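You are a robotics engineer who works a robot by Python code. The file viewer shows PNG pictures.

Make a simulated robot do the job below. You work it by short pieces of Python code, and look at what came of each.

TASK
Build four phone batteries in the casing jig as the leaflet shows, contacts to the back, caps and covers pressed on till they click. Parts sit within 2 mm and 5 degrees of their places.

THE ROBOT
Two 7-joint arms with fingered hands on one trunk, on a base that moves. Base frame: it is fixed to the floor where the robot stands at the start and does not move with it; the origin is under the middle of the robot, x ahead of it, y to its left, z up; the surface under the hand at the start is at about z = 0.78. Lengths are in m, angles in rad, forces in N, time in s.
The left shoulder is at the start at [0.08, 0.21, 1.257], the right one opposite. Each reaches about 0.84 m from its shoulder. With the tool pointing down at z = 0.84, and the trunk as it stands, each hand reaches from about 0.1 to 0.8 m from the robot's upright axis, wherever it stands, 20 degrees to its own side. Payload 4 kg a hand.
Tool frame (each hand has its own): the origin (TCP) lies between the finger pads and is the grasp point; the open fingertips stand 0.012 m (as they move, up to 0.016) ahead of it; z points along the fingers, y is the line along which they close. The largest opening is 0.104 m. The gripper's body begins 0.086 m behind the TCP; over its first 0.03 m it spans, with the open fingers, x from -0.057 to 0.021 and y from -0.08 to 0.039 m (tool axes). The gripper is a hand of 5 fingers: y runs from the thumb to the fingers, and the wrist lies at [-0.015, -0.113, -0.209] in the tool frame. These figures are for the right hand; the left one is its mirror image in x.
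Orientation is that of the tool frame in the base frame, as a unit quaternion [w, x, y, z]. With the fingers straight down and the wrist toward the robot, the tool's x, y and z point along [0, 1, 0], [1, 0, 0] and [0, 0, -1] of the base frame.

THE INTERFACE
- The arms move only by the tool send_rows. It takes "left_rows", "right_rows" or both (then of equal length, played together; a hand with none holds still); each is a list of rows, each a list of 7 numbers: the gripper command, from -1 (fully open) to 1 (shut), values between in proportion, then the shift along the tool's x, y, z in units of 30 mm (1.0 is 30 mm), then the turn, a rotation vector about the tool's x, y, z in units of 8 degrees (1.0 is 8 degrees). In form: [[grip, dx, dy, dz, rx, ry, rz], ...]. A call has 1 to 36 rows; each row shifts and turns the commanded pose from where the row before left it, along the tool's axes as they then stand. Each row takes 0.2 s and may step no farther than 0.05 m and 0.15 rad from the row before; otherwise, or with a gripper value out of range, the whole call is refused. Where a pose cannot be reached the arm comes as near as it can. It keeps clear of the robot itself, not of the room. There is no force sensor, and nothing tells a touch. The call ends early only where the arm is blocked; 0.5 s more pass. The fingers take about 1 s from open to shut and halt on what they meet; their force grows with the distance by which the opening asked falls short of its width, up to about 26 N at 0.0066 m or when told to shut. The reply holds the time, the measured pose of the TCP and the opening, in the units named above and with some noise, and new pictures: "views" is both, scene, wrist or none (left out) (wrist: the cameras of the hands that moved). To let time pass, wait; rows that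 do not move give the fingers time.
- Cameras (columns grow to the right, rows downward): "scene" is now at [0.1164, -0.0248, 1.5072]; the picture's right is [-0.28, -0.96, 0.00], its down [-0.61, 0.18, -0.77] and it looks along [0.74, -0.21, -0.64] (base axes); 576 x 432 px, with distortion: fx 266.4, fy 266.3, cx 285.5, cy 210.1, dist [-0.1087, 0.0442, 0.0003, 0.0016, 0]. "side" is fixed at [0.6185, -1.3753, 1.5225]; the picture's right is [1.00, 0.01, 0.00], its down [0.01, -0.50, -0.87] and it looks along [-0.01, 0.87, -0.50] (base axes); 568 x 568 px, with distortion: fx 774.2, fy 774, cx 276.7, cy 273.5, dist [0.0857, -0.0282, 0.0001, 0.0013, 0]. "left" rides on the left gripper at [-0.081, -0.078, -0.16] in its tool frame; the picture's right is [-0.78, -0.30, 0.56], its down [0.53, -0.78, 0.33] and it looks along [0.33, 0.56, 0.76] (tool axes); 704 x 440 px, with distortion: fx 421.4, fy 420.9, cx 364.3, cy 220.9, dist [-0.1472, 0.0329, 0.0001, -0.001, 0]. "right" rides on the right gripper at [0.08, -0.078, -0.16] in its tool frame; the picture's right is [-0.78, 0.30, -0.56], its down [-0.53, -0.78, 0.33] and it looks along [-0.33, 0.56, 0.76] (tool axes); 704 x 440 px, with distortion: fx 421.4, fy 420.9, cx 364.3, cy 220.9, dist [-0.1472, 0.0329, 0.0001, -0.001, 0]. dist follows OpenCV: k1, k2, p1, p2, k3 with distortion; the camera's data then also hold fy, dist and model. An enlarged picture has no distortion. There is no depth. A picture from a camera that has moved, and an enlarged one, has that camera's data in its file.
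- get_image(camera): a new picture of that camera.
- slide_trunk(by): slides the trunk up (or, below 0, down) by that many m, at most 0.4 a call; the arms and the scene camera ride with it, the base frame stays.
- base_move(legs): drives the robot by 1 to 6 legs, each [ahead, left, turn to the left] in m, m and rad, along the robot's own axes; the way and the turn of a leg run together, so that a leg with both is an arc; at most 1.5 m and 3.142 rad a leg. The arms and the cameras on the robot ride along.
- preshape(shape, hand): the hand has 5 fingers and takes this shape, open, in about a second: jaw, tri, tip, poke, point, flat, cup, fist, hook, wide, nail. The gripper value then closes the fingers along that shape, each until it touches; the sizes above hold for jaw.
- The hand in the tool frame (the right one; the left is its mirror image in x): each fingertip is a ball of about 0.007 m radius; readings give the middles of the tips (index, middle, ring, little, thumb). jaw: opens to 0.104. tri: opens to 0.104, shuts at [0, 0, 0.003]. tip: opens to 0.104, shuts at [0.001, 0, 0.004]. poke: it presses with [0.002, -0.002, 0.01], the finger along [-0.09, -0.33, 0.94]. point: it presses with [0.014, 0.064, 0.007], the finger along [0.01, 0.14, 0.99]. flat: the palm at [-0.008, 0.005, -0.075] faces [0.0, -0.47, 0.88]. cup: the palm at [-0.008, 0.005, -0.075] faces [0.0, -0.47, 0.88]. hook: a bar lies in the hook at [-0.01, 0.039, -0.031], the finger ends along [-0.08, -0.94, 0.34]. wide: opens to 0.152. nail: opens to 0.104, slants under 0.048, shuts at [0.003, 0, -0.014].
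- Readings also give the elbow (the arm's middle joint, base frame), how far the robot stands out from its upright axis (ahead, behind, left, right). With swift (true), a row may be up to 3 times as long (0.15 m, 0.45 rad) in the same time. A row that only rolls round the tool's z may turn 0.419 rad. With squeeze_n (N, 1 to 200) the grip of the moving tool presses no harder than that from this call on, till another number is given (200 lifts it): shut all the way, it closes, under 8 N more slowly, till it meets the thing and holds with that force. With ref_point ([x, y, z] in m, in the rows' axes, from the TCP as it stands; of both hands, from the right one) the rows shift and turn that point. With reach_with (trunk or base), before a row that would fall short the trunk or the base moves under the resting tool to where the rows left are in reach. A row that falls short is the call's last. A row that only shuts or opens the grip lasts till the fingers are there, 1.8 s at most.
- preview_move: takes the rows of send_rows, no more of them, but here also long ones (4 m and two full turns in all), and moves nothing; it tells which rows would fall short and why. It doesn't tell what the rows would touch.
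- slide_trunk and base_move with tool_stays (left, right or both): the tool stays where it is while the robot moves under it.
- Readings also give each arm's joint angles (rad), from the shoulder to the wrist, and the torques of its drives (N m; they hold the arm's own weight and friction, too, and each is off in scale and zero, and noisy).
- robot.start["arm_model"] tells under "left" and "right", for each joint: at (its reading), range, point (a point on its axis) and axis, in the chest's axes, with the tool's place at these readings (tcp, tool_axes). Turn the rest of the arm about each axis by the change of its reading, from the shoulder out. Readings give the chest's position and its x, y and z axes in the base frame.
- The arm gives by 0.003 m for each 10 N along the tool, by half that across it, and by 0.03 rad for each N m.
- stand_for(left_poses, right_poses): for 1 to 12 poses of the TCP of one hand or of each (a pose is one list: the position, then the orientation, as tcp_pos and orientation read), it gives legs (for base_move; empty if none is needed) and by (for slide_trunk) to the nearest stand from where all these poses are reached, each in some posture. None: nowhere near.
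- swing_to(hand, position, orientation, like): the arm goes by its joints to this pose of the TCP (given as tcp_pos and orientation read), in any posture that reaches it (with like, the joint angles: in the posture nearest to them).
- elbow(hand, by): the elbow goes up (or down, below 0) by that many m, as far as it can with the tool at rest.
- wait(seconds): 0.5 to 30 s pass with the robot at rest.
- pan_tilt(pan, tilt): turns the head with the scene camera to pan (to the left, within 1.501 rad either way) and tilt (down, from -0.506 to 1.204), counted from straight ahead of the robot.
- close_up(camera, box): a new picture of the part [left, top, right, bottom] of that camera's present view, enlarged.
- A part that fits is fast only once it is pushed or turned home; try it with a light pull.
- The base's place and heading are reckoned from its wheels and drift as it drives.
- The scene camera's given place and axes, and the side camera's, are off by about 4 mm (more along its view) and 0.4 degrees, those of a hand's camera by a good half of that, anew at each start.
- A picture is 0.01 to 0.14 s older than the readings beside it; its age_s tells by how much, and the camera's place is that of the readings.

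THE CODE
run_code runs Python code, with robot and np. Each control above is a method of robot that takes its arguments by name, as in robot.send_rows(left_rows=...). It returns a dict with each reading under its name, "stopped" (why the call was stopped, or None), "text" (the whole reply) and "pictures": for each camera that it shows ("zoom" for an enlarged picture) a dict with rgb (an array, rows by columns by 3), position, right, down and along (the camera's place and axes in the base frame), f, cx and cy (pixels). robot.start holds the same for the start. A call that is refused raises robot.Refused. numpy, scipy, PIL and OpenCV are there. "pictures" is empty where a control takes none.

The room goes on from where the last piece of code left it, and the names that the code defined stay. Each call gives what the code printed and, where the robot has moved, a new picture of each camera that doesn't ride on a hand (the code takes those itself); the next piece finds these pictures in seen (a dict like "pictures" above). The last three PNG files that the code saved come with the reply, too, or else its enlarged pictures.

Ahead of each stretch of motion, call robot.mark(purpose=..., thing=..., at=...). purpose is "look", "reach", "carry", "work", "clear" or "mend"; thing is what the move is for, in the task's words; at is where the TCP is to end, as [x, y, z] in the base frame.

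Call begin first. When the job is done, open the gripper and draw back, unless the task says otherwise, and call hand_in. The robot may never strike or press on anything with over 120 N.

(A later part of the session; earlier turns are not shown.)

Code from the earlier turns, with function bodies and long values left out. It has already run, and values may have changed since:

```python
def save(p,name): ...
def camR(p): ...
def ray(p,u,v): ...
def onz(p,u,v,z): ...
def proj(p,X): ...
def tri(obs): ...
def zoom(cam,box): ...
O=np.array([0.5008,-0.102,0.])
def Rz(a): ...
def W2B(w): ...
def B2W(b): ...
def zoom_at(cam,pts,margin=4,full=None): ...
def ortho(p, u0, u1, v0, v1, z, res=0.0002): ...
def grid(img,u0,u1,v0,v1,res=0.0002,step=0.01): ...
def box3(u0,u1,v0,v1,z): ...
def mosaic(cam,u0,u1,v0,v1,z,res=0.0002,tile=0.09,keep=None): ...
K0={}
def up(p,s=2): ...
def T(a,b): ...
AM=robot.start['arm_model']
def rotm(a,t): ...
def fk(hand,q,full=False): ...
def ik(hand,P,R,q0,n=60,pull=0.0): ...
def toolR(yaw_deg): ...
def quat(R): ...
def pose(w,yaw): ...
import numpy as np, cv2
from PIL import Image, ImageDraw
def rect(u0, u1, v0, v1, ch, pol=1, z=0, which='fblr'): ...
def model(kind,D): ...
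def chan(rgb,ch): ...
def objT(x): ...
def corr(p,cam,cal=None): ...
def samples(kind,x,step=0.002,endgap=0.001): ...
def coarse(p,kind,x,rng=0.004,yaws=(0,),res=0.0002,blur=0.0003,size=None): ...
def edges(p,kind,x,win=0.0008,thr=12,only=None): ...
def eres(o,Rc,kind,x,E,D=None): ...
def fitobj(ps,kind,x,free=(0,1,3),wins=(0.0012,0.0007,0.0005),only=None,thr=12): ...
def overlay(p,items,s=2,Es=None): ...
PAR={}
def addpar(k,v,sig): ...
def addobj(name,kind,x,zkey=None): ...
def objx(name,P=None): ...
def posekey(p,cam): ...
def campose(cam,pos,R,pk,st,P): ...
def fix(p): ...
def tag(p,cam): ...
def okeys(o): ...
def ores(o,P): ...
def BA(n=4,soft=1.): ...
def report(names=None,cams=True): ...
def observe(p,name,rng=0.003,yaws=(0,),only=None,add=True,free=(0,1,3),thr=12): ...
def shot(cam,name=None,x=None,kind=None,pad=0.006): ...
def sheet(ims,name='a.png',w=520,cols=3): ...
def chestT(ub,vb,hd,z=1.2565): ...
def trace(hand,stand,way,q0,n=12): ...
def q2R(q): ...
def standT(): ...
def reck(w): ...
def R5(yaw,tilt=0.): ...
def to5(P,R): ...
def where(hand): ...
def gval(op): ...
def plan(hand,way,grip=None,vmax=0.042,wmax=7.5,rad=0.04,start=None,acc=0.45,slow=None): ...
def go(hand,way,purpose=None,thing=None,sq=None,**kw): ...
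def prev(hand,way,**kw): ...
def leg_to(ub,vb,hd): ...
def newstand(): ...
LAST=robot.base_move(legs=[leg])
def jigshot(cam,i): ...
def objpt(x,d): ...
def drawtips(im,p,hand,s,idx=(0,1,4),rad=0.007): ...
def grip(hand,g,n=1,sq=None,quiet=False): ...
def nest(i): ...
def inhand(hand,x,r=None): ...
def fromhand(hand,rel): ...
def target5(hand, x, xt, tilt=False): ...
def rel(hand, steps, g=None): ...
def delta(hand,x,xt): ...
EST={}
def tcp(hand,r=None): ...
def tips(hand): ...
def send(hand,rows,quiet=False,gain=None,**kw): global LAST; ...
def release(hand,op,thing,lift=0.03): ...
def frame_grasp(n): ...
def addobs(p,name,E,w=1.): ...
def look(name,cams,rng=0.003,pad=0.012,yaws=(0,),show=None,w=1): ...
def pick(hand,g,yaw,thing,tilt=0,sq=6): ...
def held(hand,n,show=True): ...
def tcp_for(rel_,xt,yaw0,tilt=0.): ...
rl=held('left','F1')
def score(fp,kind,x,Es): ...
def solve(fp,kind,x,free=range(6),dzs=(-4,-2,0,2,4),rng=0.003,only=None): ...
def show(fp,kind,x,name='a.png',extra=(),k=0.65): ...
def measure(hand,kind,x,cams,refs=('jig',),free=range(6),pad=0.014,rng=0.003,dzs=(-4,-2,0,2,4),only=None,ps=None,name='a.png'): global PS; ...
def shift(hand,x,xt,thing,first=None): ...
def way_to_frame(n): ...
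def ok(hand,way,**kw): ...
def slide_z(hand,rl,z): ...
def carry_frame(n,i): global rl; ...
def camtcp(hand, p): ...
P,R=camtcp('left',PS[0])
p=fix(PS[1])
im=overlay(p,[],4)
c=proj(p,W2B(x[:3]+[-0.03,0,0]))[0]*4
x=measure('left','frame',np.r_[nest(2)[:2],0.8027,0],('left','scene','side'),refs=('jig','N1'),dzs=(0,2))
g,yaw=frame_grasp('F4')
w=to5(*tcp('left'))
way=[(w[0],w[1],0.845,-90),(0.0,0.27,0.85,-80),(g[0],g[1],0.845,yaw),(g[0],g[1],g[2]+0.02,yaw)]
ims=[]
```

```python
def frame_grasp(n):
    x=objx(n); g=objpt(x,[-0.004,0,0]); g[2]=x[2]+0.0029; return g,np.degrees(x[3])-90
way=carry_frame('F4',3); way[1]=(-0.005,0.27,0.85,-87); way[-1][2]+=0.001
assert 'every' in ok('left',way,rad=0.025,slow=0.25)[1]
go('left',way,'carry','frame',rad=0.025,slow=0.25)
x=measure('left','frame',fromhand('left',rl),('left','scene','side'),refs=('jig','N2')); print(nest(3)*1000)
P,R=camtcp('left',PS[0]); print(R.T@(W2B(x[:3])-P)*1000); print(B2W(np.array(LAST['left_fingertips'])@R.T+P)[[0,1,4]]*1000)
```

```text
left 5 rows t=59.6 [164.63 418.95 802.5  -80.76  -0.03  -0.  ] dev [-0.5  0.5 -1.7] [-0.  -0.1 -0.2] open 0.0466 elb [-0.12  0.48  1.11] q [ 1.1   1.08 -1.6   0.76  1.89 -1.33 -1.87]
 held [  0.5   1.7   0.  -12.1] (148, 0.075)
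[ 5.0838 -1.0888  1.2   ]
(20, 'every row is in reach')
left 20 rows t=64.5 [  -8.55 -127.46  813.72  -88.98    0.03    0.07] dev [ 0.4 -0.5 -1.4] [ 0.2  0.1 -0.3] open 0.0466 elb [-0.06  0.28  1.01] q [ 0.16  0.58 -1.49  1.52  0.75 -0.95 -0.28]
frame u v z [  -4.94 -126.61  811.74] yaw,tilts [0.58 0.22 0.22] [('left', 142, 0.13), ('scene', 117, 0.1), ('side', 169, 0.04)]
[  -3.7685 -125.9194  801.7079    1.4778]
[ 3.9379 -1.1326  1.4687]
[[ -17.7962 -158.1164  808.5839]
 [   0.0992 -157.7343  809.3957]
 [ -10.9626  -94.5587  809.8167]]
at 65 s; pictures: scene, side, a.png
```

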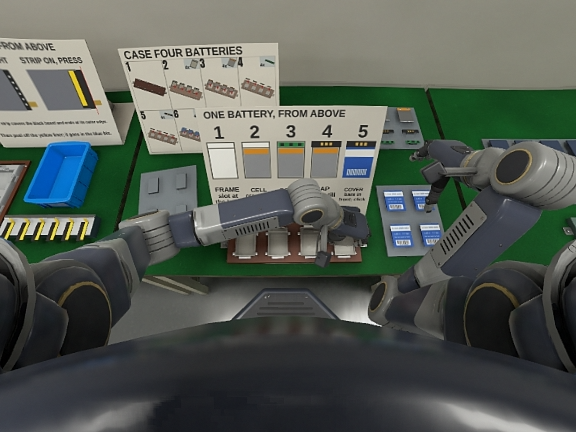

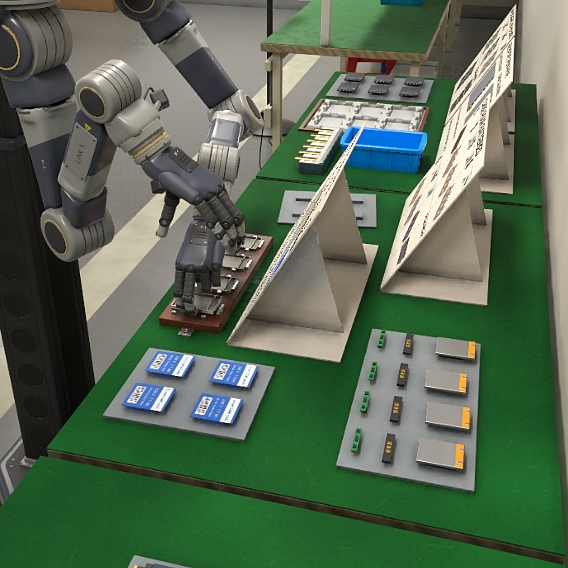

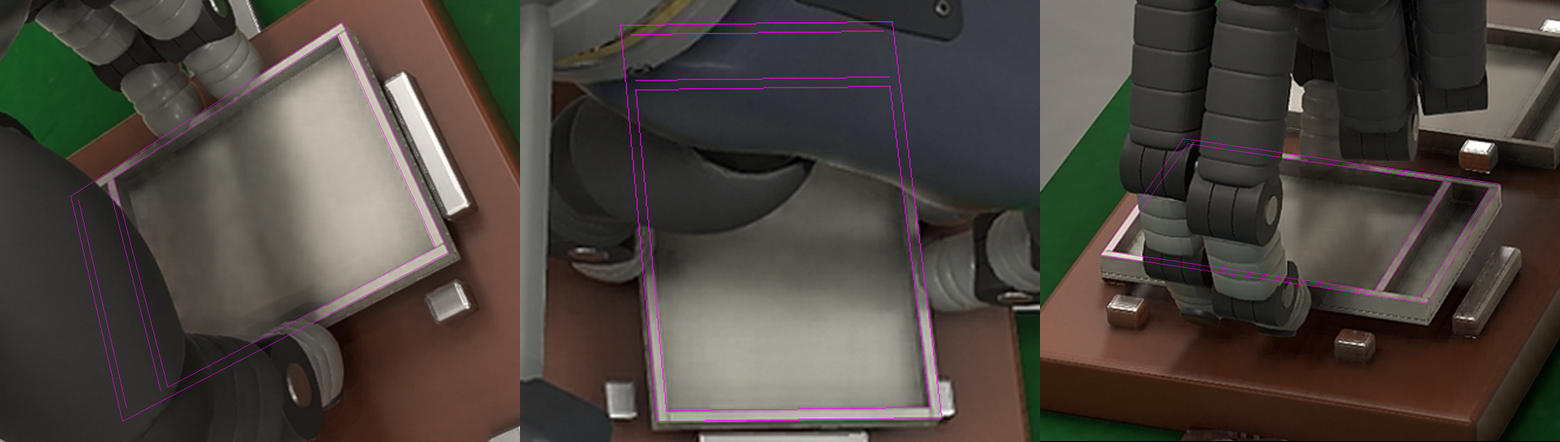

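```python
xt=nest(3); xt[2]=0.8072; x=shift('left',x,xt,'frame',first=-0.0005)
x=measure('left','frame',x,('left','scene','side'),refs=('jig','N2'),dzs=(-1,0,1)); print(nest(3)*1000)
P,R=camtcp('left',PS[0]); print(B2W(np.array(LAST['left_fingertips'])@R.T+P)[[0,1,4]]*1000)
```

```text
left 4 rows t=65.5 [  -7.09 -126.79  809.19  -89.44    0.08    0.13] dev [ 0.9 -0.2  0. ] [ 0.2  0.2 -0.1] open 0.0466 elb [-0.06  0.28  1.01] q [ 0.16  0.59 -1.49  1.51  0.76 -0.94 -0.3 ]
frame u v z [  -3.75 -125.44  807.91] yaw,tilts [0.12 0.24 0.27] [('left', 136, 0.07), ('scene', 117, 0.13), ('side', 160, 0.05)]
[  -3.7299 -125.9113  801.6927    1.6414]
[[ -15.7563 -157.1515  804.5745]
 [   2.1397 -156.9602  805.4395]
 [  -8.2513  -93.671   805.8814]]
at 65 s; pictures: scene, side, a.png
```

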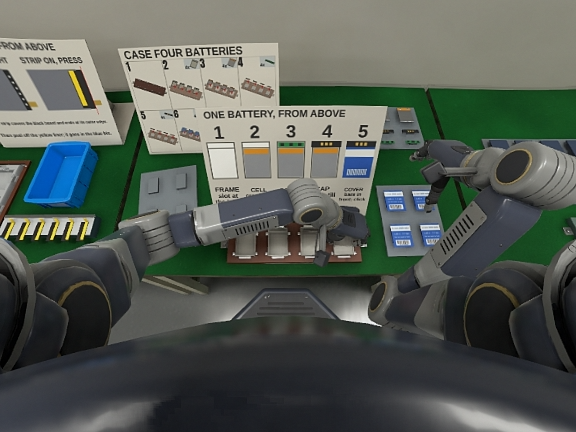

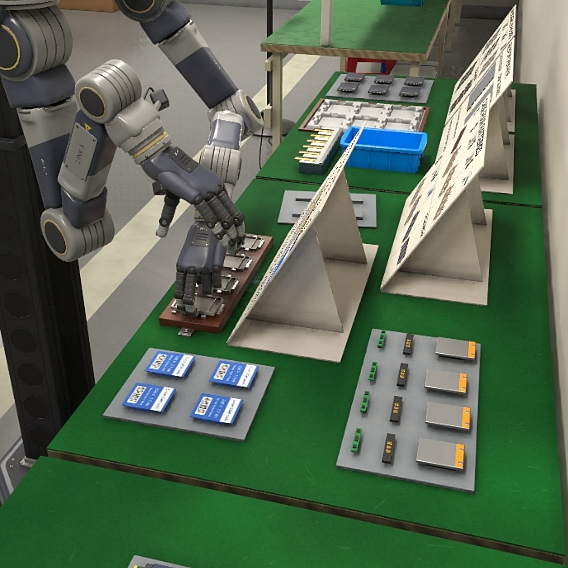

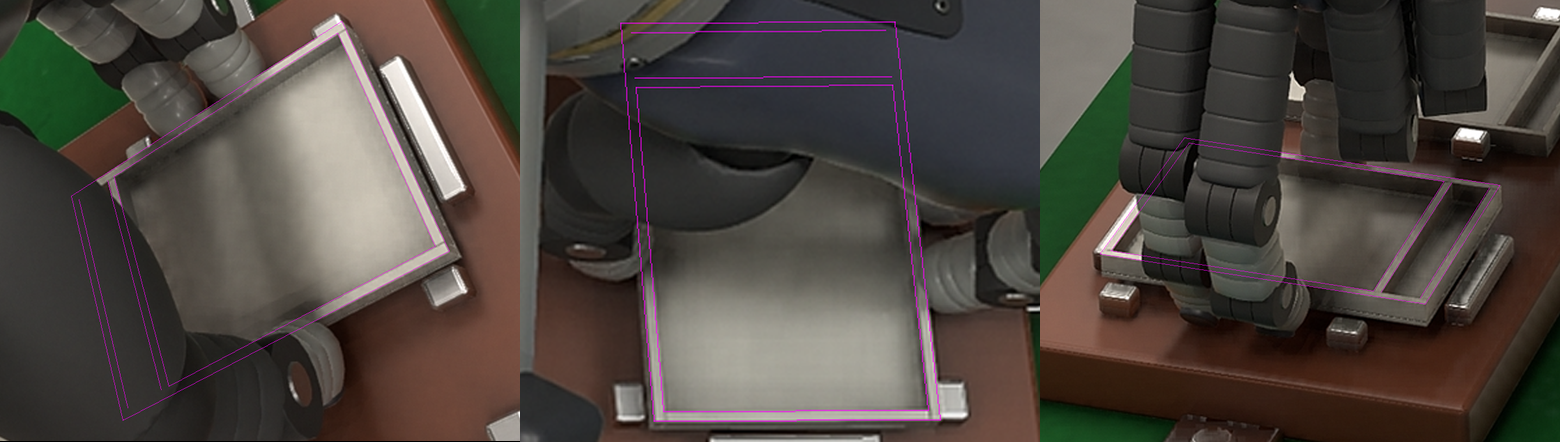

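```python
robot.mark(purpose='carry',thing='frame',at=reck(to5(*tcp('left'))[:3]+[0,-0.0004,-0.001]))
send('left',rel('left',[(0,-0.0004,-0.0003),(0,0,-0.0007)]))
x=measure('left','frame',x,('left','scene','side'),refs=('jig','N2'),dzs=(-1,0)); e=(x[:2]-nest(3)[:2])*1000; print(e)
if np.abs(e).max()<0.45:
    release('left',0.064,'frame')
    x=measure('left','frame',np.r_[nest(3)[:2],0.8025,0],('left','scene','side'),refs=('jig','N2'),dzs=(0,2,4)); print(nest(3)*1000)
```

```text
left 2 rows t=66.0 [  -6.98 -126.93  808.27  -89.42    0.12    0.17] dev [0.3 0.7 0.2] [ 0.1  0.1 -0.1] open 0.0466 elb [-0.06  0.28  1.01] q [ 0.16  0.58 -1.49  1.5   0.76 -0.94 -0.31]
frame u v z [  -3.17 -125.4   806.8 ] yaw,tilts [0.12 0.24 0.15] [('left', 133, 0.08), ('scene', 120, 0.13), ('side', 161, 0.04)]
[0.4435 0.5516]
at 66 s; pictures: scene, side, a.png
```

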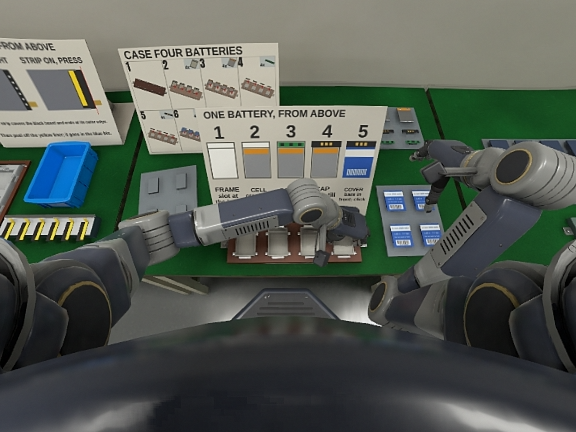

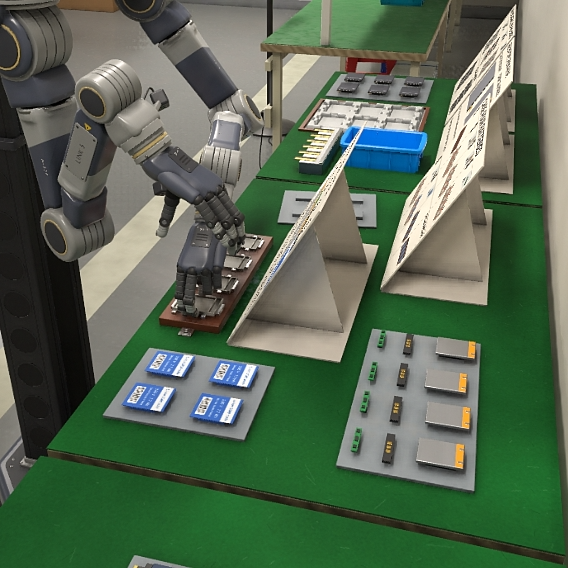

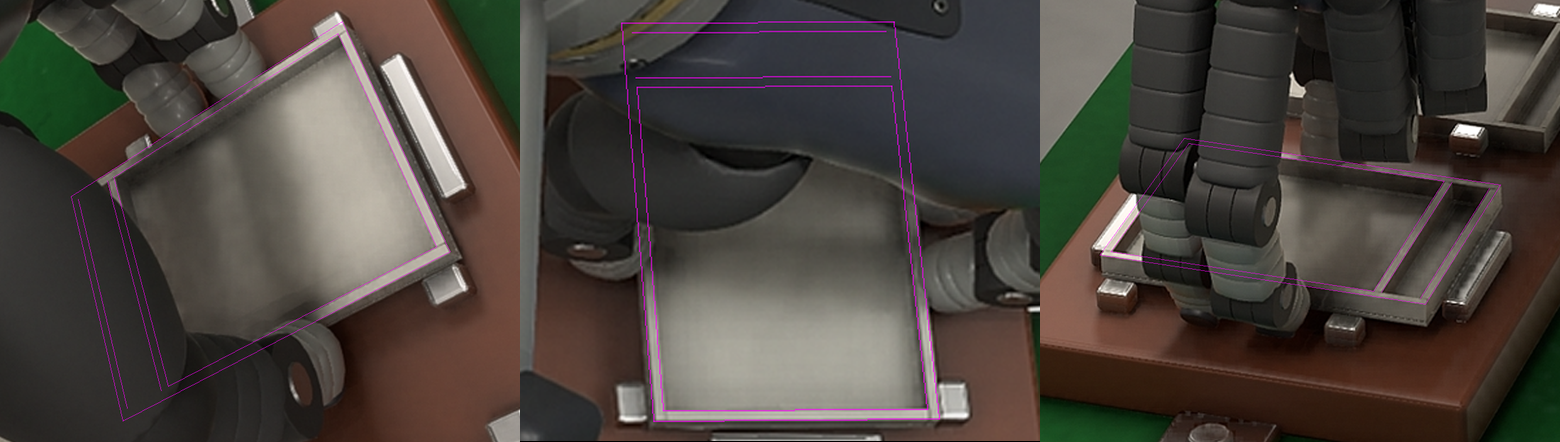

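```python
release('left',0.064,'frame')
x=measure('left','frame',np.r_[nest(3)[:2],0.8025,0],('left','scene','side'),refs=('jig','N2'),dzs=(0,2,4)); print(nest(3)*1000)
```

```text
left 1 rows t=67.5 [  -6.9  -126.73  808.32  -89.41    0.14    0.19] dev [0.2 0.4 0.1] [ 0.1  0.1 -0. ] open 0.0639 elb [-0.06  0.28  1.01] q [ 0.16  0.58 -1.49  1.5   0.76 -0.94 -0.31]
frame u v z [  -3.51 -126.02  802.28] yaw,tilts [-0.06  0.03  0.05] [('left', 167, 0.09), ('scene', 128, 0.14), ('side', 197, 0.05)]
[  -3.5031 -125.9679  801.5684    2.2144]
at 68 s; pictures: scene, side, a.png
```

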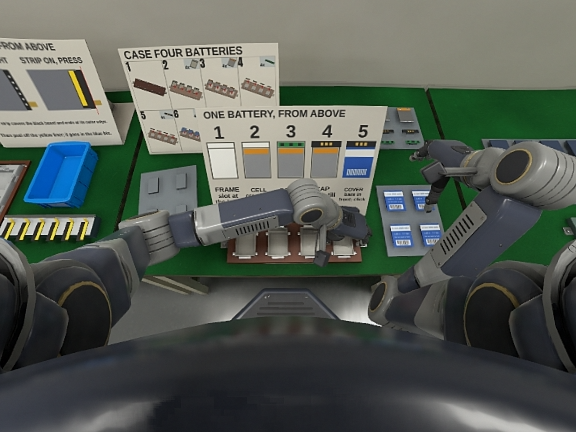

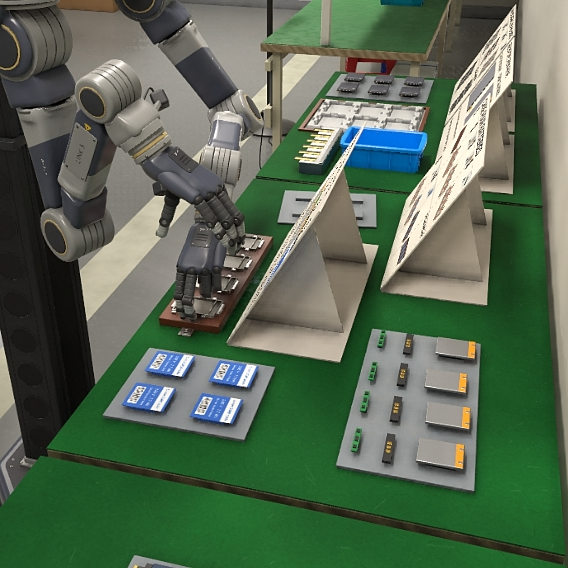

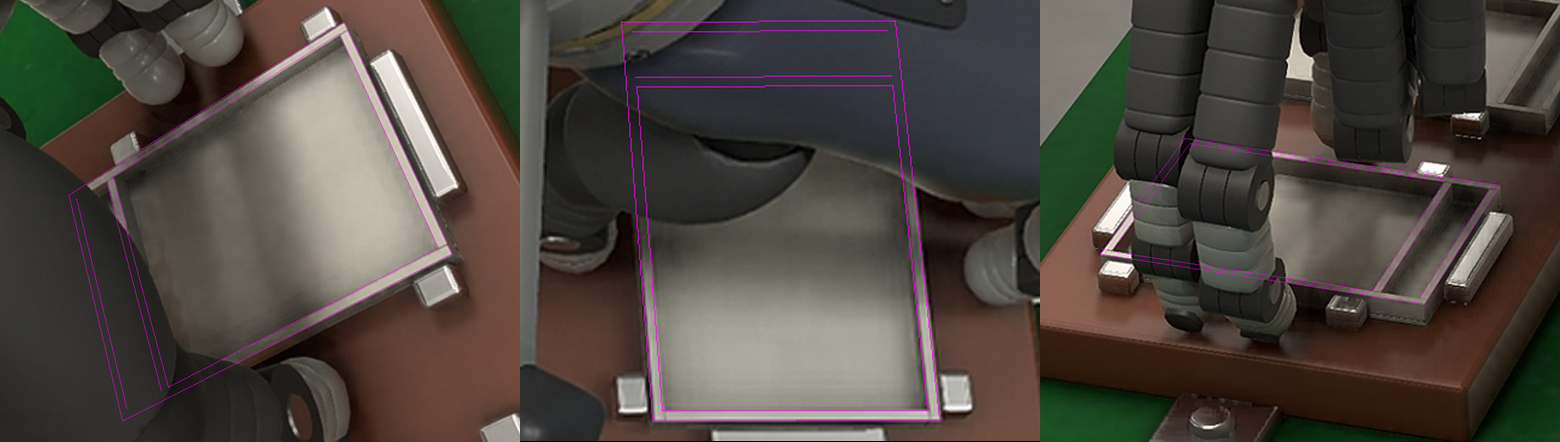

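```python
w=to5(*tcp('left'))
way=[(w[0],w[1],0.855,-90),(-0.03,0.20,0.89,-50),(-0.05,0.45,0.92,0)]
print(ok('left',way,rad=0.04))
assert 'every' in ok('left',way,rad=0.04)[1]
go('left',way,'clear','frame',rad=0.04,acc=0.3)
addobj('N3','frame',np.r_[nest(3)[:2],0.8024,0],'seat')
for i in range(4): look('N%d'%i,['scene','side'])
BA(5,soft=5); report(['N0','N1','N2','N3','jig']); print(LAST['stands out'])
q=fix(tag(dict(K0['fs2']),'scene')|{'st':0})
print('foot',B2W(onz(q,765/2,550/2,0.0)),B2W(onz(q,795/2,545/2,0.0)))
for z in (0.2,0.3): print([onz(q,a/2,b/2,z).round(3) for a,b in [(528,578),(618,578),(465,640),(678,638)]])
Image.fromarray(K0['fs2']['rgb'][200:340,200:440]).resize((1440,840),Image.BICUBIC).save('a.png')
```

```text
(18, 'every row is in reach')
left 19 rows t=74.5 [-49.25 450.56 919.72  -0.06  -0.05   0.04] dev [ 1.1  0.8 -0.4] [ 0.1 -0.2  0.2] open 0.064 elb [-0.35  0.29  0.99] q [-0.47 -0.49  1.52  2.08  0.99 -1.52 -0.71]
  N0 scene [ 0.1 -0.   0.   0.4] (274, 0.037)
  N0 side [-0.   0.   0.   0.1] (171, 0.054)
  N1 scene [ 0.1 -0.1  0.   0.2] (274, 0.047)
  N1 side [ 0.  -0.   0.  -0.1] (264, 0.055)
  N2 scene [ 0.1 -0.1  0.   0.2] (274, 0.052)
  N2 side [ 0.   0.1  0.  -0.2] (256, 0.035)
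  N3 scene [ 0.2 -0.3  0.  -2. ] (274, 0.043)
  N3 side [-0.   0.1  0.  -2.6] (259, 0.026)
scene [-0.8 -0.9  2.  -8.3 -0.6 -2.1] +- [0.9 1.  1.3 1.1 1.1 0.8]
side [ 2.9 -0.1 -3.2  2.  -2.7 -3.4] +- [1.8 1.5 1.5 0.6 1.1 0.8]
left [-0.7  0.3  1.5  0.3 -1.6 -1.9] +- [0.9 0.6 1.1 1.4 1.2 1.1]
right [-0.8 -1.3  3.7  3.3  3.2 -0.2] +- [1.1 1.  1.3 2.1 1.9 1.6]
{'pitch': 85.0, 'su': np.float64(42.04), 'sl': np.float64(31.11), 'st': np.float64(5.14), 'pv': np.float64(29.51), 'pu': np.float64(27.09), 'pl': np.float64(6.61), 'pw': np.float64(5.1), 'fL': np.float64(76.94), 'fW': np.float64(51.94), 'fw': np.float64(1.86), 'fs': np.float64(11.01), 'fH': 6.5, 'cL': np.float64(59.5), 'cW': np.float64(46.01), 'co': np.float64(9.46), 'bL': np.float64(7.98), 'bW': np.float64(46.64), 'kL': np.float64(12.18), 'kW': np.float64(54.75), 'gp': np.float64(8.0), 'gw': np.float64(5.13), 'gl': np.float64(5.99), 'go': np.float64(-0.27), 'vL': np.float64(64.53), 'vW': np.float64(54.74), 'vb0': np.float64(12.91), 'vb1': np.float64(28.57), 'po': np.float64(-6.26)}
stand [-2.7 -1.6 -3.9]
N0 [ -4.2 128.7 802.2] 0.2 +- [0.5 0.5 1.5] [('le', 54, 0.02), ('sc', 141, 0.04), ('le', 48, 0.02), ('sc', 129, 0.05), ('sc', 274, 0.04), ('si', 171, 0.06)]
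N1 [ -4.   44.2 802.2] 0.13 +- [0.5 0.5 1.5] [('le', 49, 0.02), ('sc', 163, 0.05), ('le', 48, 0.03), ('sc', 167, 0.05), ('sc', 274, 0.05), ('si', 264, 0.03)]
N2 [ -3.6 -41.4 802.2] 0.18 +- [0.5 0.5 1.5] [('le', 55, 0.03), ('sc', 188, 0.06), ('le', 49, 0.02), ('sc', 194, 0.07), ('sc', 274, 0.05), ('si', 256, 0.03)]
N3 [  -3.5 -126.1  802.2] -0.12 +- [0.5 0.5 1.5] [('sc', 274, 0.07), ('si', 259, 0.04)]
jig [ -3.8   1.6 801.6] 0.14 +- [0.5 0.5 1.4] [('le', 49, 0.08), ('sc', 106, 0.12), ('sc', 168, 0.1), ('sc', 252, 0.08), ('sc', 252, 0.09), ('sc', 168, 0.08)]
[0.437, 0.27, 0.491, 0.34]
foot [-0.0415 -0.4599 -0.    ] [-0.0076 -0.5415  0.    ]
[array([0.25, 0.1 , 0.2 ]), array([ 0.25 , -0.109,  0.2  ]), array([0.111, 0.239, 0.2  ]), array([ 0.116, -0.241,  0.2  ])]
[array([0.237, 0.092, 0.3  ]), array([ 0.238, -0.101,  0.3  ]), array([0.109, 0.22 , 0.3  ]), array([ 0.115, -0.222,  0.3  ])]
at 74 s; pictures: scene, side, a.png
```

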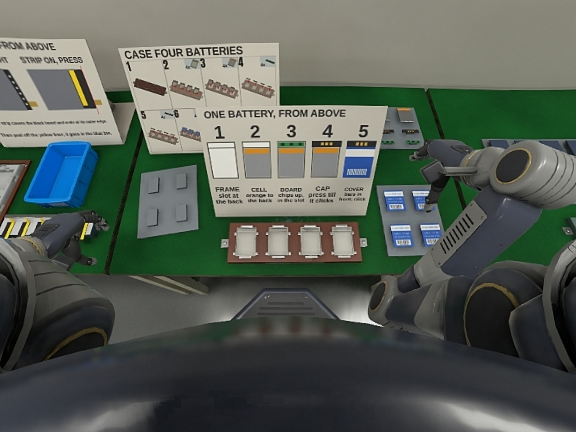

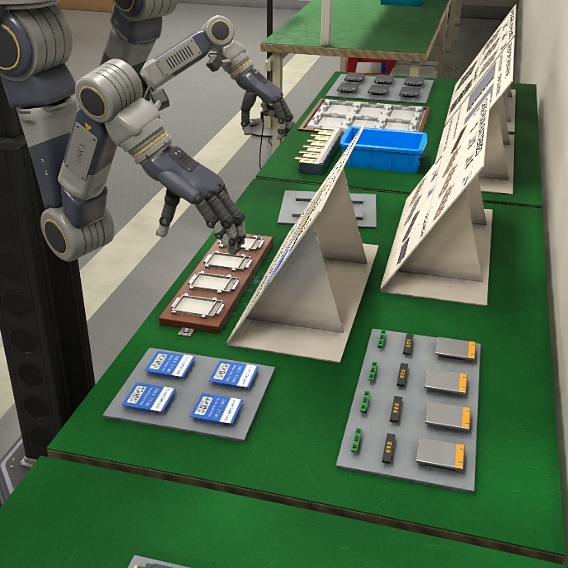

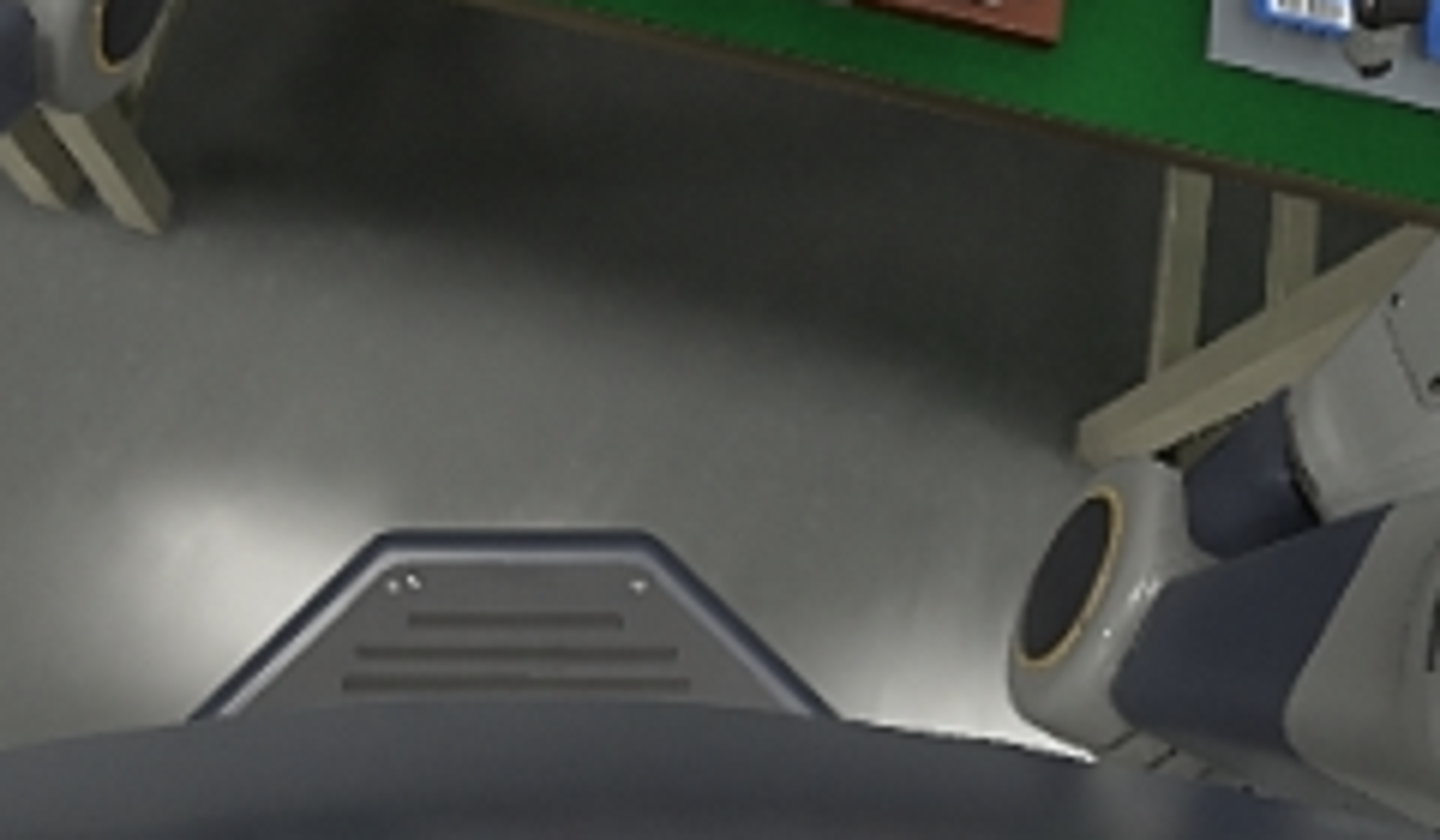

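```python
def R5B(yaw,tilt): return R5(yaw,tilt)
print(B2W(O+R5(90,20)[:,2]),B2W(O+R5(90,-20)[:,2]))
TL=-20
way=[((0.167,-0.363,0.95),14,0),((0.43,-0.387,0.86),90,TL),((0.436,-0.387,0.802),90,TL),((0.44,-0.133,0.802),90,TL),((0.40,-0.33,0.86),90,TL),((0.0,-0.30,0.86),90,TL),((-0.01,-0.126,0.81),90,TL),((-0.01,0.128,0.81),90,TL),((0.0,-0.30,0.86),90,0),((0.368,-0.39,0.80),90,0),((0.365,-0.136,0.80),90,0),((0.321,-0.133,0.80),90,0),((0.028,-0.126,0.81),90,0),((0.028,0.128,0.81),90,0),((0.01,-0.292,0.80),90,0),((0.01,-0.377,0.80),90,0)]
trace('right',(-0.245,-0.19,14,1.197),way,AM['right']['at'])
```

```text
[-0.342  -0.     -0.9397] [ 0.342  -0.     -0.9397]
(0.43, -0.387, 0.86) 90 -20 err 0.0000 marg 0.10 [ 0.56  0.87 -0.15  0.88  0.81 -1.56 -1.83] elb [ 0.09 -0.44  0.99] wr [ 0.37 -0.5   1.06]
(0.436, -0.387, 0.802) 90 -20 err 0.0000 marg 0.47 [ 0.65  0.88 -0.43  0.71  1.03 -1.36 -1.91] elb [ 0.08 -0.47  0.99] wr [ 0.38 -0.5   1.  ]
(0.44, -0.133, 0.802) 90 -20 err 0.0000 marg 0.64 [ 0.2   0.92 -0.61  0.67  1.03 -1.01 -1.46] elb [ 0.11 -0.37  1.  ] wr [ 0.38 -0.25  1.  ]
(0.4, -0.33, 0.86) 90 -20 err 0.0000 marg 0.63 [ 0.77  0.83 -0.73  1.12  1.13 -1.38 -1.55] elb [ 0.06 -0.49  0.98] wr [ 0.34 -0.44  1.06]
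(0.0, -0.3, 0.86) 90 -20 err 0.0000 marg 0.08 [ 0.78 -0.75  0.01  2.49  0.74 -1.78 -2.09] elb [-0.31 -0.26  0.99] wr [-0.06 -0.41  1.06]
(-0.01, -0.126, 0.81) 90 -20 err 0.0000 marg 0.08 [ 0.16 -0.67 -0.67  2.2   0.01 -1.03 -1.17] elb [-0.32 -0.4   0.97] wr [-0.07 -0.24  1.01]
(-0.01, 0.128, 0.81) 90 -20 err 0.0000 marg 0.38 [ 1.19 -0.77 -1.84  1.39 -0.57 -0.93 -0.8 ] elb [-0.25 -0.22  0.98] wr [-0.07  0.01  1.01]
(0.0, -0.3, 0.86) 90 0 err 0.0101 marg 0.01 [ 0.24 -0.37  0.23  2.37  0.81 -2.   -1.42] elb [-0.24 -0.37  0.92] wr [ 0.02 -0.41  1.07]
(0.368, -0.39, 0.8) 90 0 err 0.0669 marg 0.01 [ 0.6   0.89 -0.3   0.68  0.87 -1.66 -1.72] elb [ 0.09 -0.46  0.99] wr [ 0.38 -0.5   1.01]
(0.365, -0.136, 0.8) 90 0 err 0.0000 marg 0.37 [ 0.21  0.91 -0.6   0.71  1.07 -1.3  -1.25] elb [ 0.11 -0.38  1.  ] wr [ 0.38 -0.25  1.01]
(0.321, -0.133, 0.8) 90 0 err 0.0000 marg 0.70 [ 0.34  0.8  -0.78  0.99  1.1  -1.3  -1.1 ] elb [ 0.08 -0.41  0.98] wr [ 0.34 -0.25  1.01]
(0.028, -0.126, 0.81) 90 0 err 0.0000 marg 0.41 [ 0.77 -0.35 -1.    2.05  0.3  -1.59 -1.13] elb [-0.23 -0.33  0.92] wr [ 0.04 -0.24  1.02]
(0.028, 0.128, 0.81) 90 0 err 0.0000 marg 0.47 [-0.32  0.76 -1.08  1.28  0.65 -1.02  0.01] elb [ 0.06 -0.28  0.97] wr [0.04 0.01 1.02]
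(0.01, -0.292, 0.8) 90 0 err 0.0000 marg 0.15 [ 0.48 -0.43 -0.02  2.19  0.65 -1.86 -1.63] elb [-0.26 -0.34  0.93] wr [ 0.03 -0.41  1.01]
(0.01, -0.377, 0.8) 90 0 err 0.0000 marg 0.15 [-0.48 -0.65  0.92  2.1   1.15 -1.67 -1.55] elb [-0.27 -0.49  0.96] wr [ 0.03 -0.49  1.01]
at 74 s; pictures: none, as the robot has not moved
```

```python
leg=leg_to(-0.24,-0.185,14); print(leg)
robot.mark(purpose='reach',thing='cell',at=reck([0.177,-0.368,1.009]))
LAST=robot.base_move(legs=[leg]); newstand(); EST.clear(); print(LAST['stopped'],LAST['robot x, y, heading'],where('left'),where('right'))
LAST=robot.preshape(shape='tip',hand='right'); print(LAST['right_fingertips'],LAST['right_gripper_width'])
ims=[]
for n in ['N0','N1','N2','N3','V1','V3']: look(n,['scene'],rng=0.012,yaws=(-1,-.5,0,.5,1),show=ims)
ims.append(robot.get_image(camera='right')['pictures']['right']['rgb'])
sheet(ims,w=400,cols=4)
```

```text
[0.0359806655476666, -0.21466468033164124, 0.24789941366370144]
None [0.2229, -0.2188, -0.014] [-96.45 286.77 920.6   13.69  -0.24   0.08] [ 174.   -371.03 1009.3    13.53    0.08    0.08]
[[-0.0003, 0.0584, 0.0022], [-0.0086, -0.0043, -0.0428], [-0.025, -0.0074, -0.0493], [-0.0368, -0.0089, -0.0562], [0.0004, -0.0593, 0.002]] 0.0982
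  N0 scene [ 1.3 -2.   0.  -2.6] (274, 0.038)
  N1 scene [ 1.2 -1.9  0.  -1.8] (274, 0.049)
  N2 scene [ 0.9 -2.   0.  -2.6] (274, 0.039)
  N3 scene [ 0.8 -1.9  0.  -2.6] (274, 0.04)
  V1 scene [ 0.3 -1.7  0.  -2. ] (158, 0.036)
  V3 scene [ 0.3 -2.1  0.  -1.8] (158, 0.034)
at 78 s; pictures: scene, side, a.png
```

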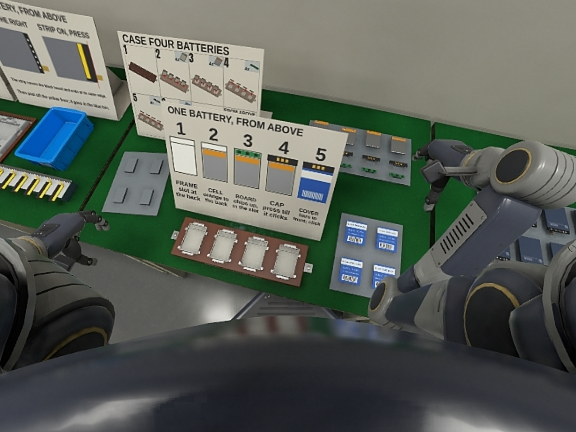

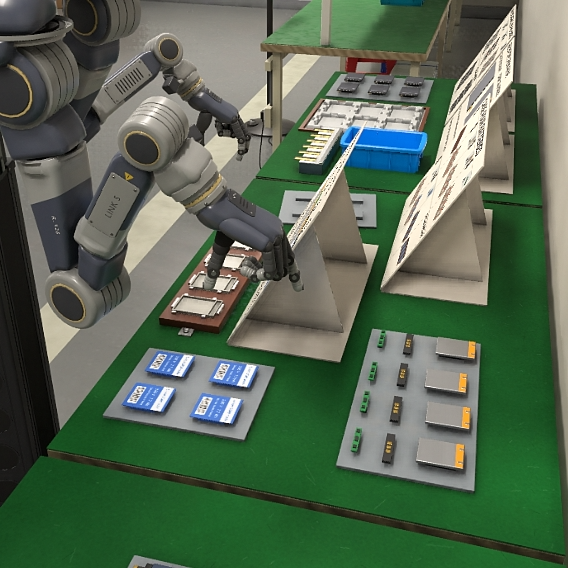

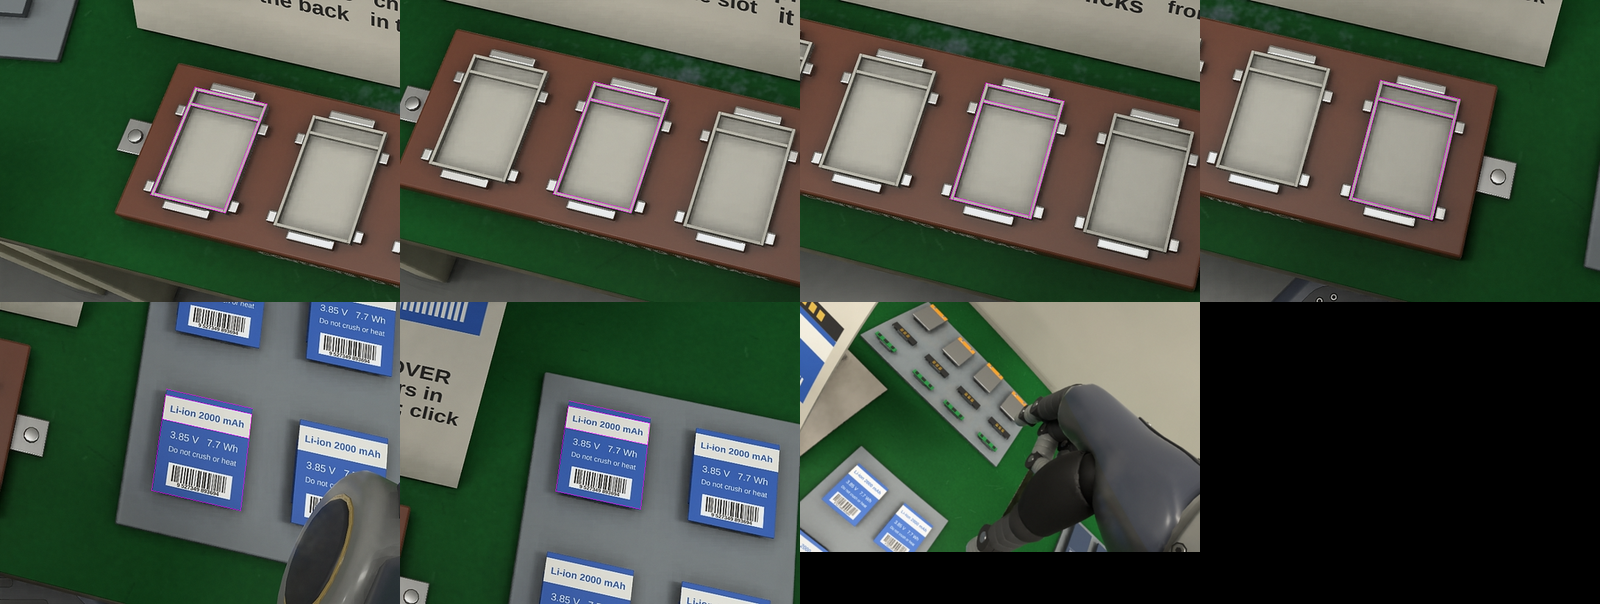

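```python
BA(6,soft=20)
ims=[]
for n in ['V3','V4','K1','K2','K3','B1','B2','B3','B4']: look(n,['right'],rng=0.003,show=ims,w=0.7)
for n in ['K2','K3','K4','V2']: look(n,['scene'],rng=0.003,show=ims,w=0.7)
BA(6,soft=10); report([k+str(i) for k in 'CBK' for i in(1,2,3,4)])
sheet(ims,w=360,cols=5)
def cell_grasp(n):
    x=objx(n); return np.r_[x[:2],x[2]],np.degrees(x[3])+90
g,yaw=cell_grasp('C4')
for tl in (-20,-25,-30):
    for n in ('C4','C1'):
        g,yaw=cell_grasp(n); print(tl,n,ok('right',[(0.38,-0.38,0.88,yaw,tl),(g[0],g[1],0.85,yaw,tl),(g[0],g[1],0.802,yaw,tl)]))
for n in ('K4','K1'):
    g,yaw=cell_grasp(n); print(n,ok('right',[(0.33,-0.38,0.88,yaw,0),(g[0],g[1],0.83,yaw,0),(g[0],g[1],0.799,yaw,0)]))
```

```text
V3 right [ 0.7 -0.3  0.   1.1] (158, 0.043)
  V4 right [ 0.7 -0.1  0.  -0.4] (142, 0.022)
  K1 right [ 0.1 -0.3  0.  -4.1] (71, 0.07)
  K2 right [ 0.1 -0.2  0.  -1.9] (74, 0.075)
  K3 right [ 0.1 -0.2  0.  -1.9] (74, 0.032)
  B1 right [ 0.7 -0.4  0.  -5.4] (48, 0.043)
  B2 right [ 0.6 -0.3  0.  -3.4] (48, 0.041)
  B3 right [ 0.6 -0.1  0.  -3.1] (48, 0.046)
  B4 right [ 0.7 -0.1  0.  -1.3] (48, 0.047)
  K2 scene [-0.5  0.   0.   4.4] (41, 0.07)
  K3 scene [-0.1 -0.   0.  -1.7] (74, 0.058)
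  K4 scene [-0.3 -0.   0.  -2.6] (73, 0.053)
  V2 scene [-0.1 -0.1  0.  -0.4] (118, 0.027)
scene [-0.5 -1.1  1.9 -8.5 -0.9 -2.1] +- [0.7 0.9 1.3 0.9 0.9 0.8]
side [ 3.   0.1 -2.9  2.3 -2.8 -3.2] +- [1.7 1.4 1.3 0.4 1.  0.8]
left [-0.8  0.3  1.4  0.3 -1.6 -1.9] +- [0.9 0.6 1.1 1.4 1.2 1.1]
right [-0.9 -1.2  3.4  3.6  3.4 -0. ] +- [1.  0.9 1.2 1.7 1.6 1.4]
{'pitch': 85.0, 'su': np.float64(42.04), 'sl': np.float64(31.1), 'st': np.float64(5.14), 'pv': np.float64(29.51), 'pu': np.float64(27.07), 'pl': np.float64(6.59), 'pw': np.float64(5.09), 'fL': np.float64(76.92), 'fW': np.float64(51.93), 'fw': np.float64(1.86), 'fs': np.float64(11.01), 'fH': 6.5, 'cL': np.float64(59.5), 'cW': np.float64(46.02), 'co': np.float64(9.46), 'bL': np.float64(8.04), 'bW': np.float64(46.91), 'kL': np.float64(12.0), 'kW': np.float64(54.78), 'gp': np.float64(8.01), 'gw': np.float64(5.1), 'gl': np.float64(5.99), 'go': np.float64(-0.16), 'vL': np.float64(64.52), 'vW': np.float64(54.74), 'vb0': np.float64(12.91), 'vb1': np.float64(28.57), 'po': np.float64(-6.28)}
stand [-3.7  0.8 -1.7]
C1 [ 441.5 -131.2  798.9] 0.93 +- [0.7 0.9 1.5] [('si', 118, 0.03)]
C2 [ 433.  -223.1  798.9] 1.01 +- [0.7 0.9 1.5] [('si', 118, 0.03)]
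C3 [ 442.2 -303.7  798.9] 1.01 +- [0.8 0.9 1.5] [('si', 118, 0.04), ('sc', 82, 0.49)]
C4 [ 438.2 -385.2  798.9] 0.98 +- [0.8 0.9 1.5] [('si', 118, 0.04), ('sc', 118, 0.51)]
B1 [ 322.6 -132.   797. ] 0.95 +- [0.6 0.7 1.4] [('si', 50, 0.08), ('ri', 48, 0.04)]
B2 [ 322.4 -225.8  797. ] 0.87 +- [0.7 0.7 1.4] [('si', 50, 0.04), ('ri', 48, 0.03)]
B3 [ 323.  -301.8  797. ] 0.89 +- [0.7 0.7 1.4] [('si', 50, 0.04), ('sc', 39, 0.13), ('ri', 48, 0.03)]
B4 [ 325.5 -387.3  797. ] 0.93 +- [0.8 0.7 1.4] [('si', 50, 0.06), ('sc', 38, 0.16), ('ri', 48, 0.02)]
K1 [ 366.5 -134.4  795.5] 0.87 +- [0.6 0.7 1.5] [('si', 80, 0.05), ('ri', 71, 0.08)]
K2 [ 367.9 -219.6  795.5] 0.88 +- [0.7 0.7 1.5] [('si', 79, 0.05), ('ri', 74, 0.09), ('sc', 41, 0.09)]
K3 [ 369.1 -304.6  795.5] 0.9 +- [0.7 0.7 1.5] [('si', 79, 0.03), ('sc', 75, 0.05), ('ri', 74, 0.06), ('sc', 74, 0.15)]
K4 [ 370.4 -389.5  795.5] 0.91 +- [0.8 0.7 1.5] [('si', 80, 0.05), ('sc', 77, 0.09), ('sc', 73, 0.09), ('sc', 73, 0.05)]
-20 C4 (15, 'every row is in reach')
-20 C1 (20, 'every row is in reach')
-25 C4 (16, 'every row is in reach')
-25 C1 (20, 'every row is in reach')
-30 C4 (16, 'every row is in reach')
-30 C1 (20, 'every row is in reach')
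K4 (15, 'every row is in reach')
K1 (19, 'every row is in reach')
at 78 s; pictures: scene, side, a.png
```

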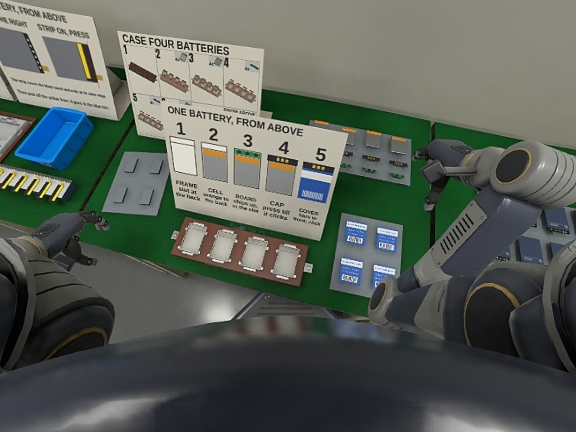

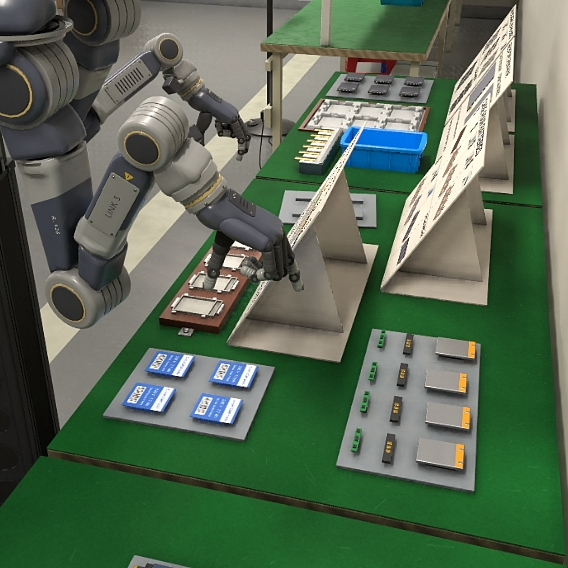

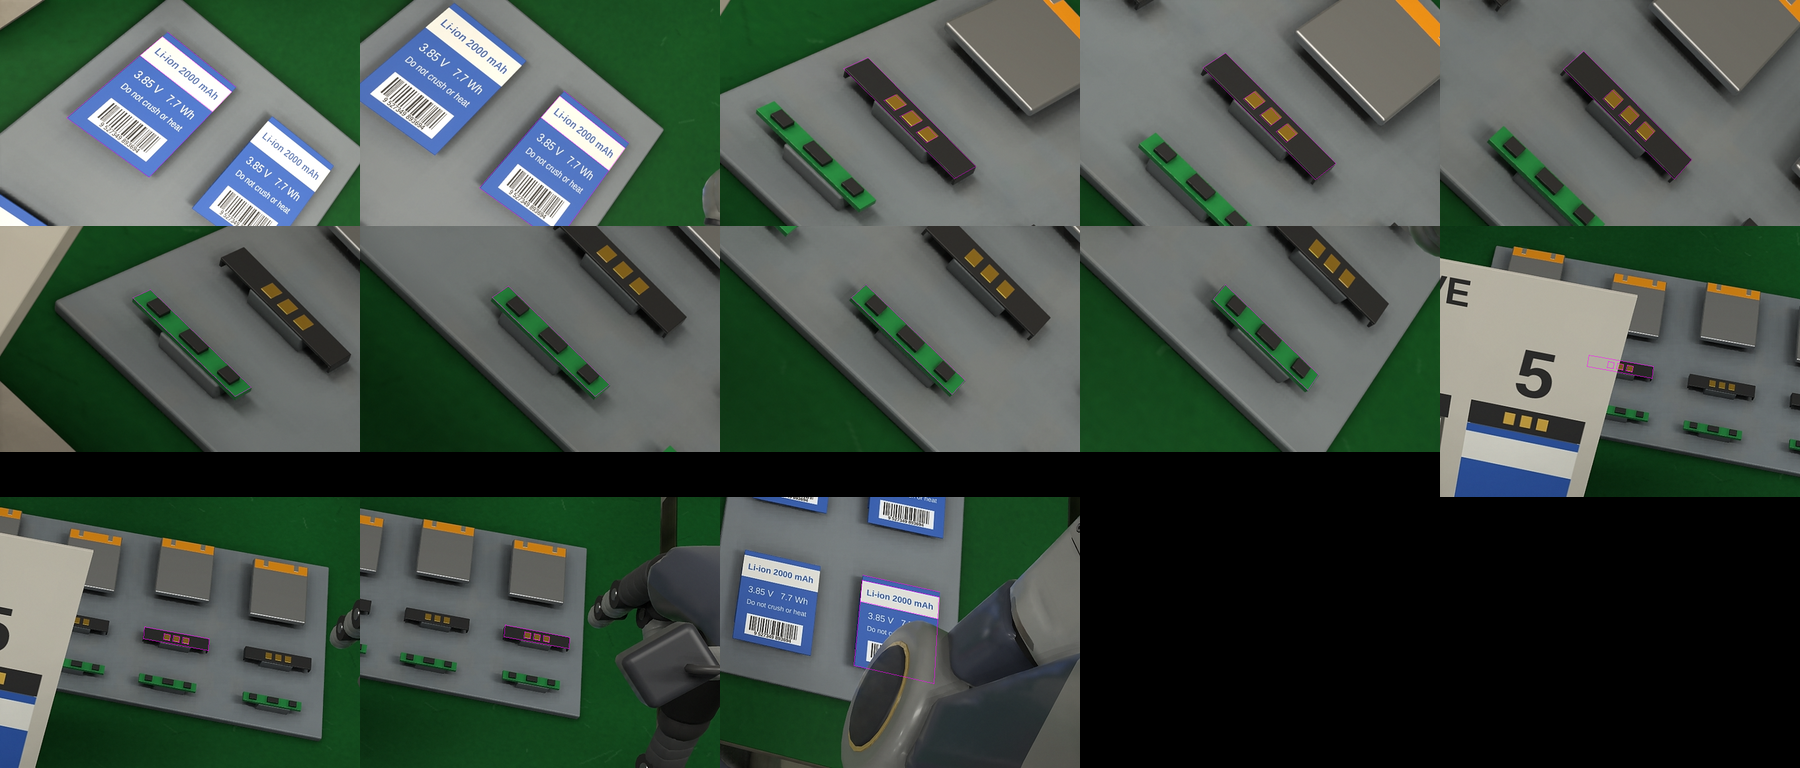

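```python
TL=-20; g,yaw=cell_grasp('C4')
go('right',[(g[0]-0.02,g[1],0.88,yaw,TL),(g[0],g[1],0.825,yaw,TL)],'reach','cell',grip=gval(0.062))
print(LAST['right_fingertips'],LAST['chest position'])
p=shot('right','C4',pad=0.015); drawtips(overlay(fix(p),[('cell',objx('C4'))],2),fix(p),'right',2,idx=(0,4)).save('a.png'); pc=p
p=shot('side','C4',pad=0.015); drawtips(overlay(fix(p),[('cell',objx('C4'))],2),fix(p),'right',2,idx=(0,4)).save('b.png')
save(robot.get_image(camera='right')['pictures']['right'],'c.png')
```

```text
right 14 rows t=81.0 [ 438.15 -384.43  823.32   90.82  -19.95   -0.03] dev [-0.1  1.1 -2.4] [0.1 0.2 0.5] open 0.0612 elb [ 0.1  -0.41  1.04] q [ 0.44  0.86  0.17  0.58  0.6  -1.4  -2.12]
[[0.0, 0.0375, 0.0034], [-0.0094, -0.0039, -0.0474], [-0.0245, -0.0076, -0.0559], [-0.0362, -0.0082, -0.0616], [0.0008, -0.0387, 0.0029]] [0.2263, -0.2204, 1.2553]
at 81 s; pictures: scene, side, a.png, b.png, c.png
```

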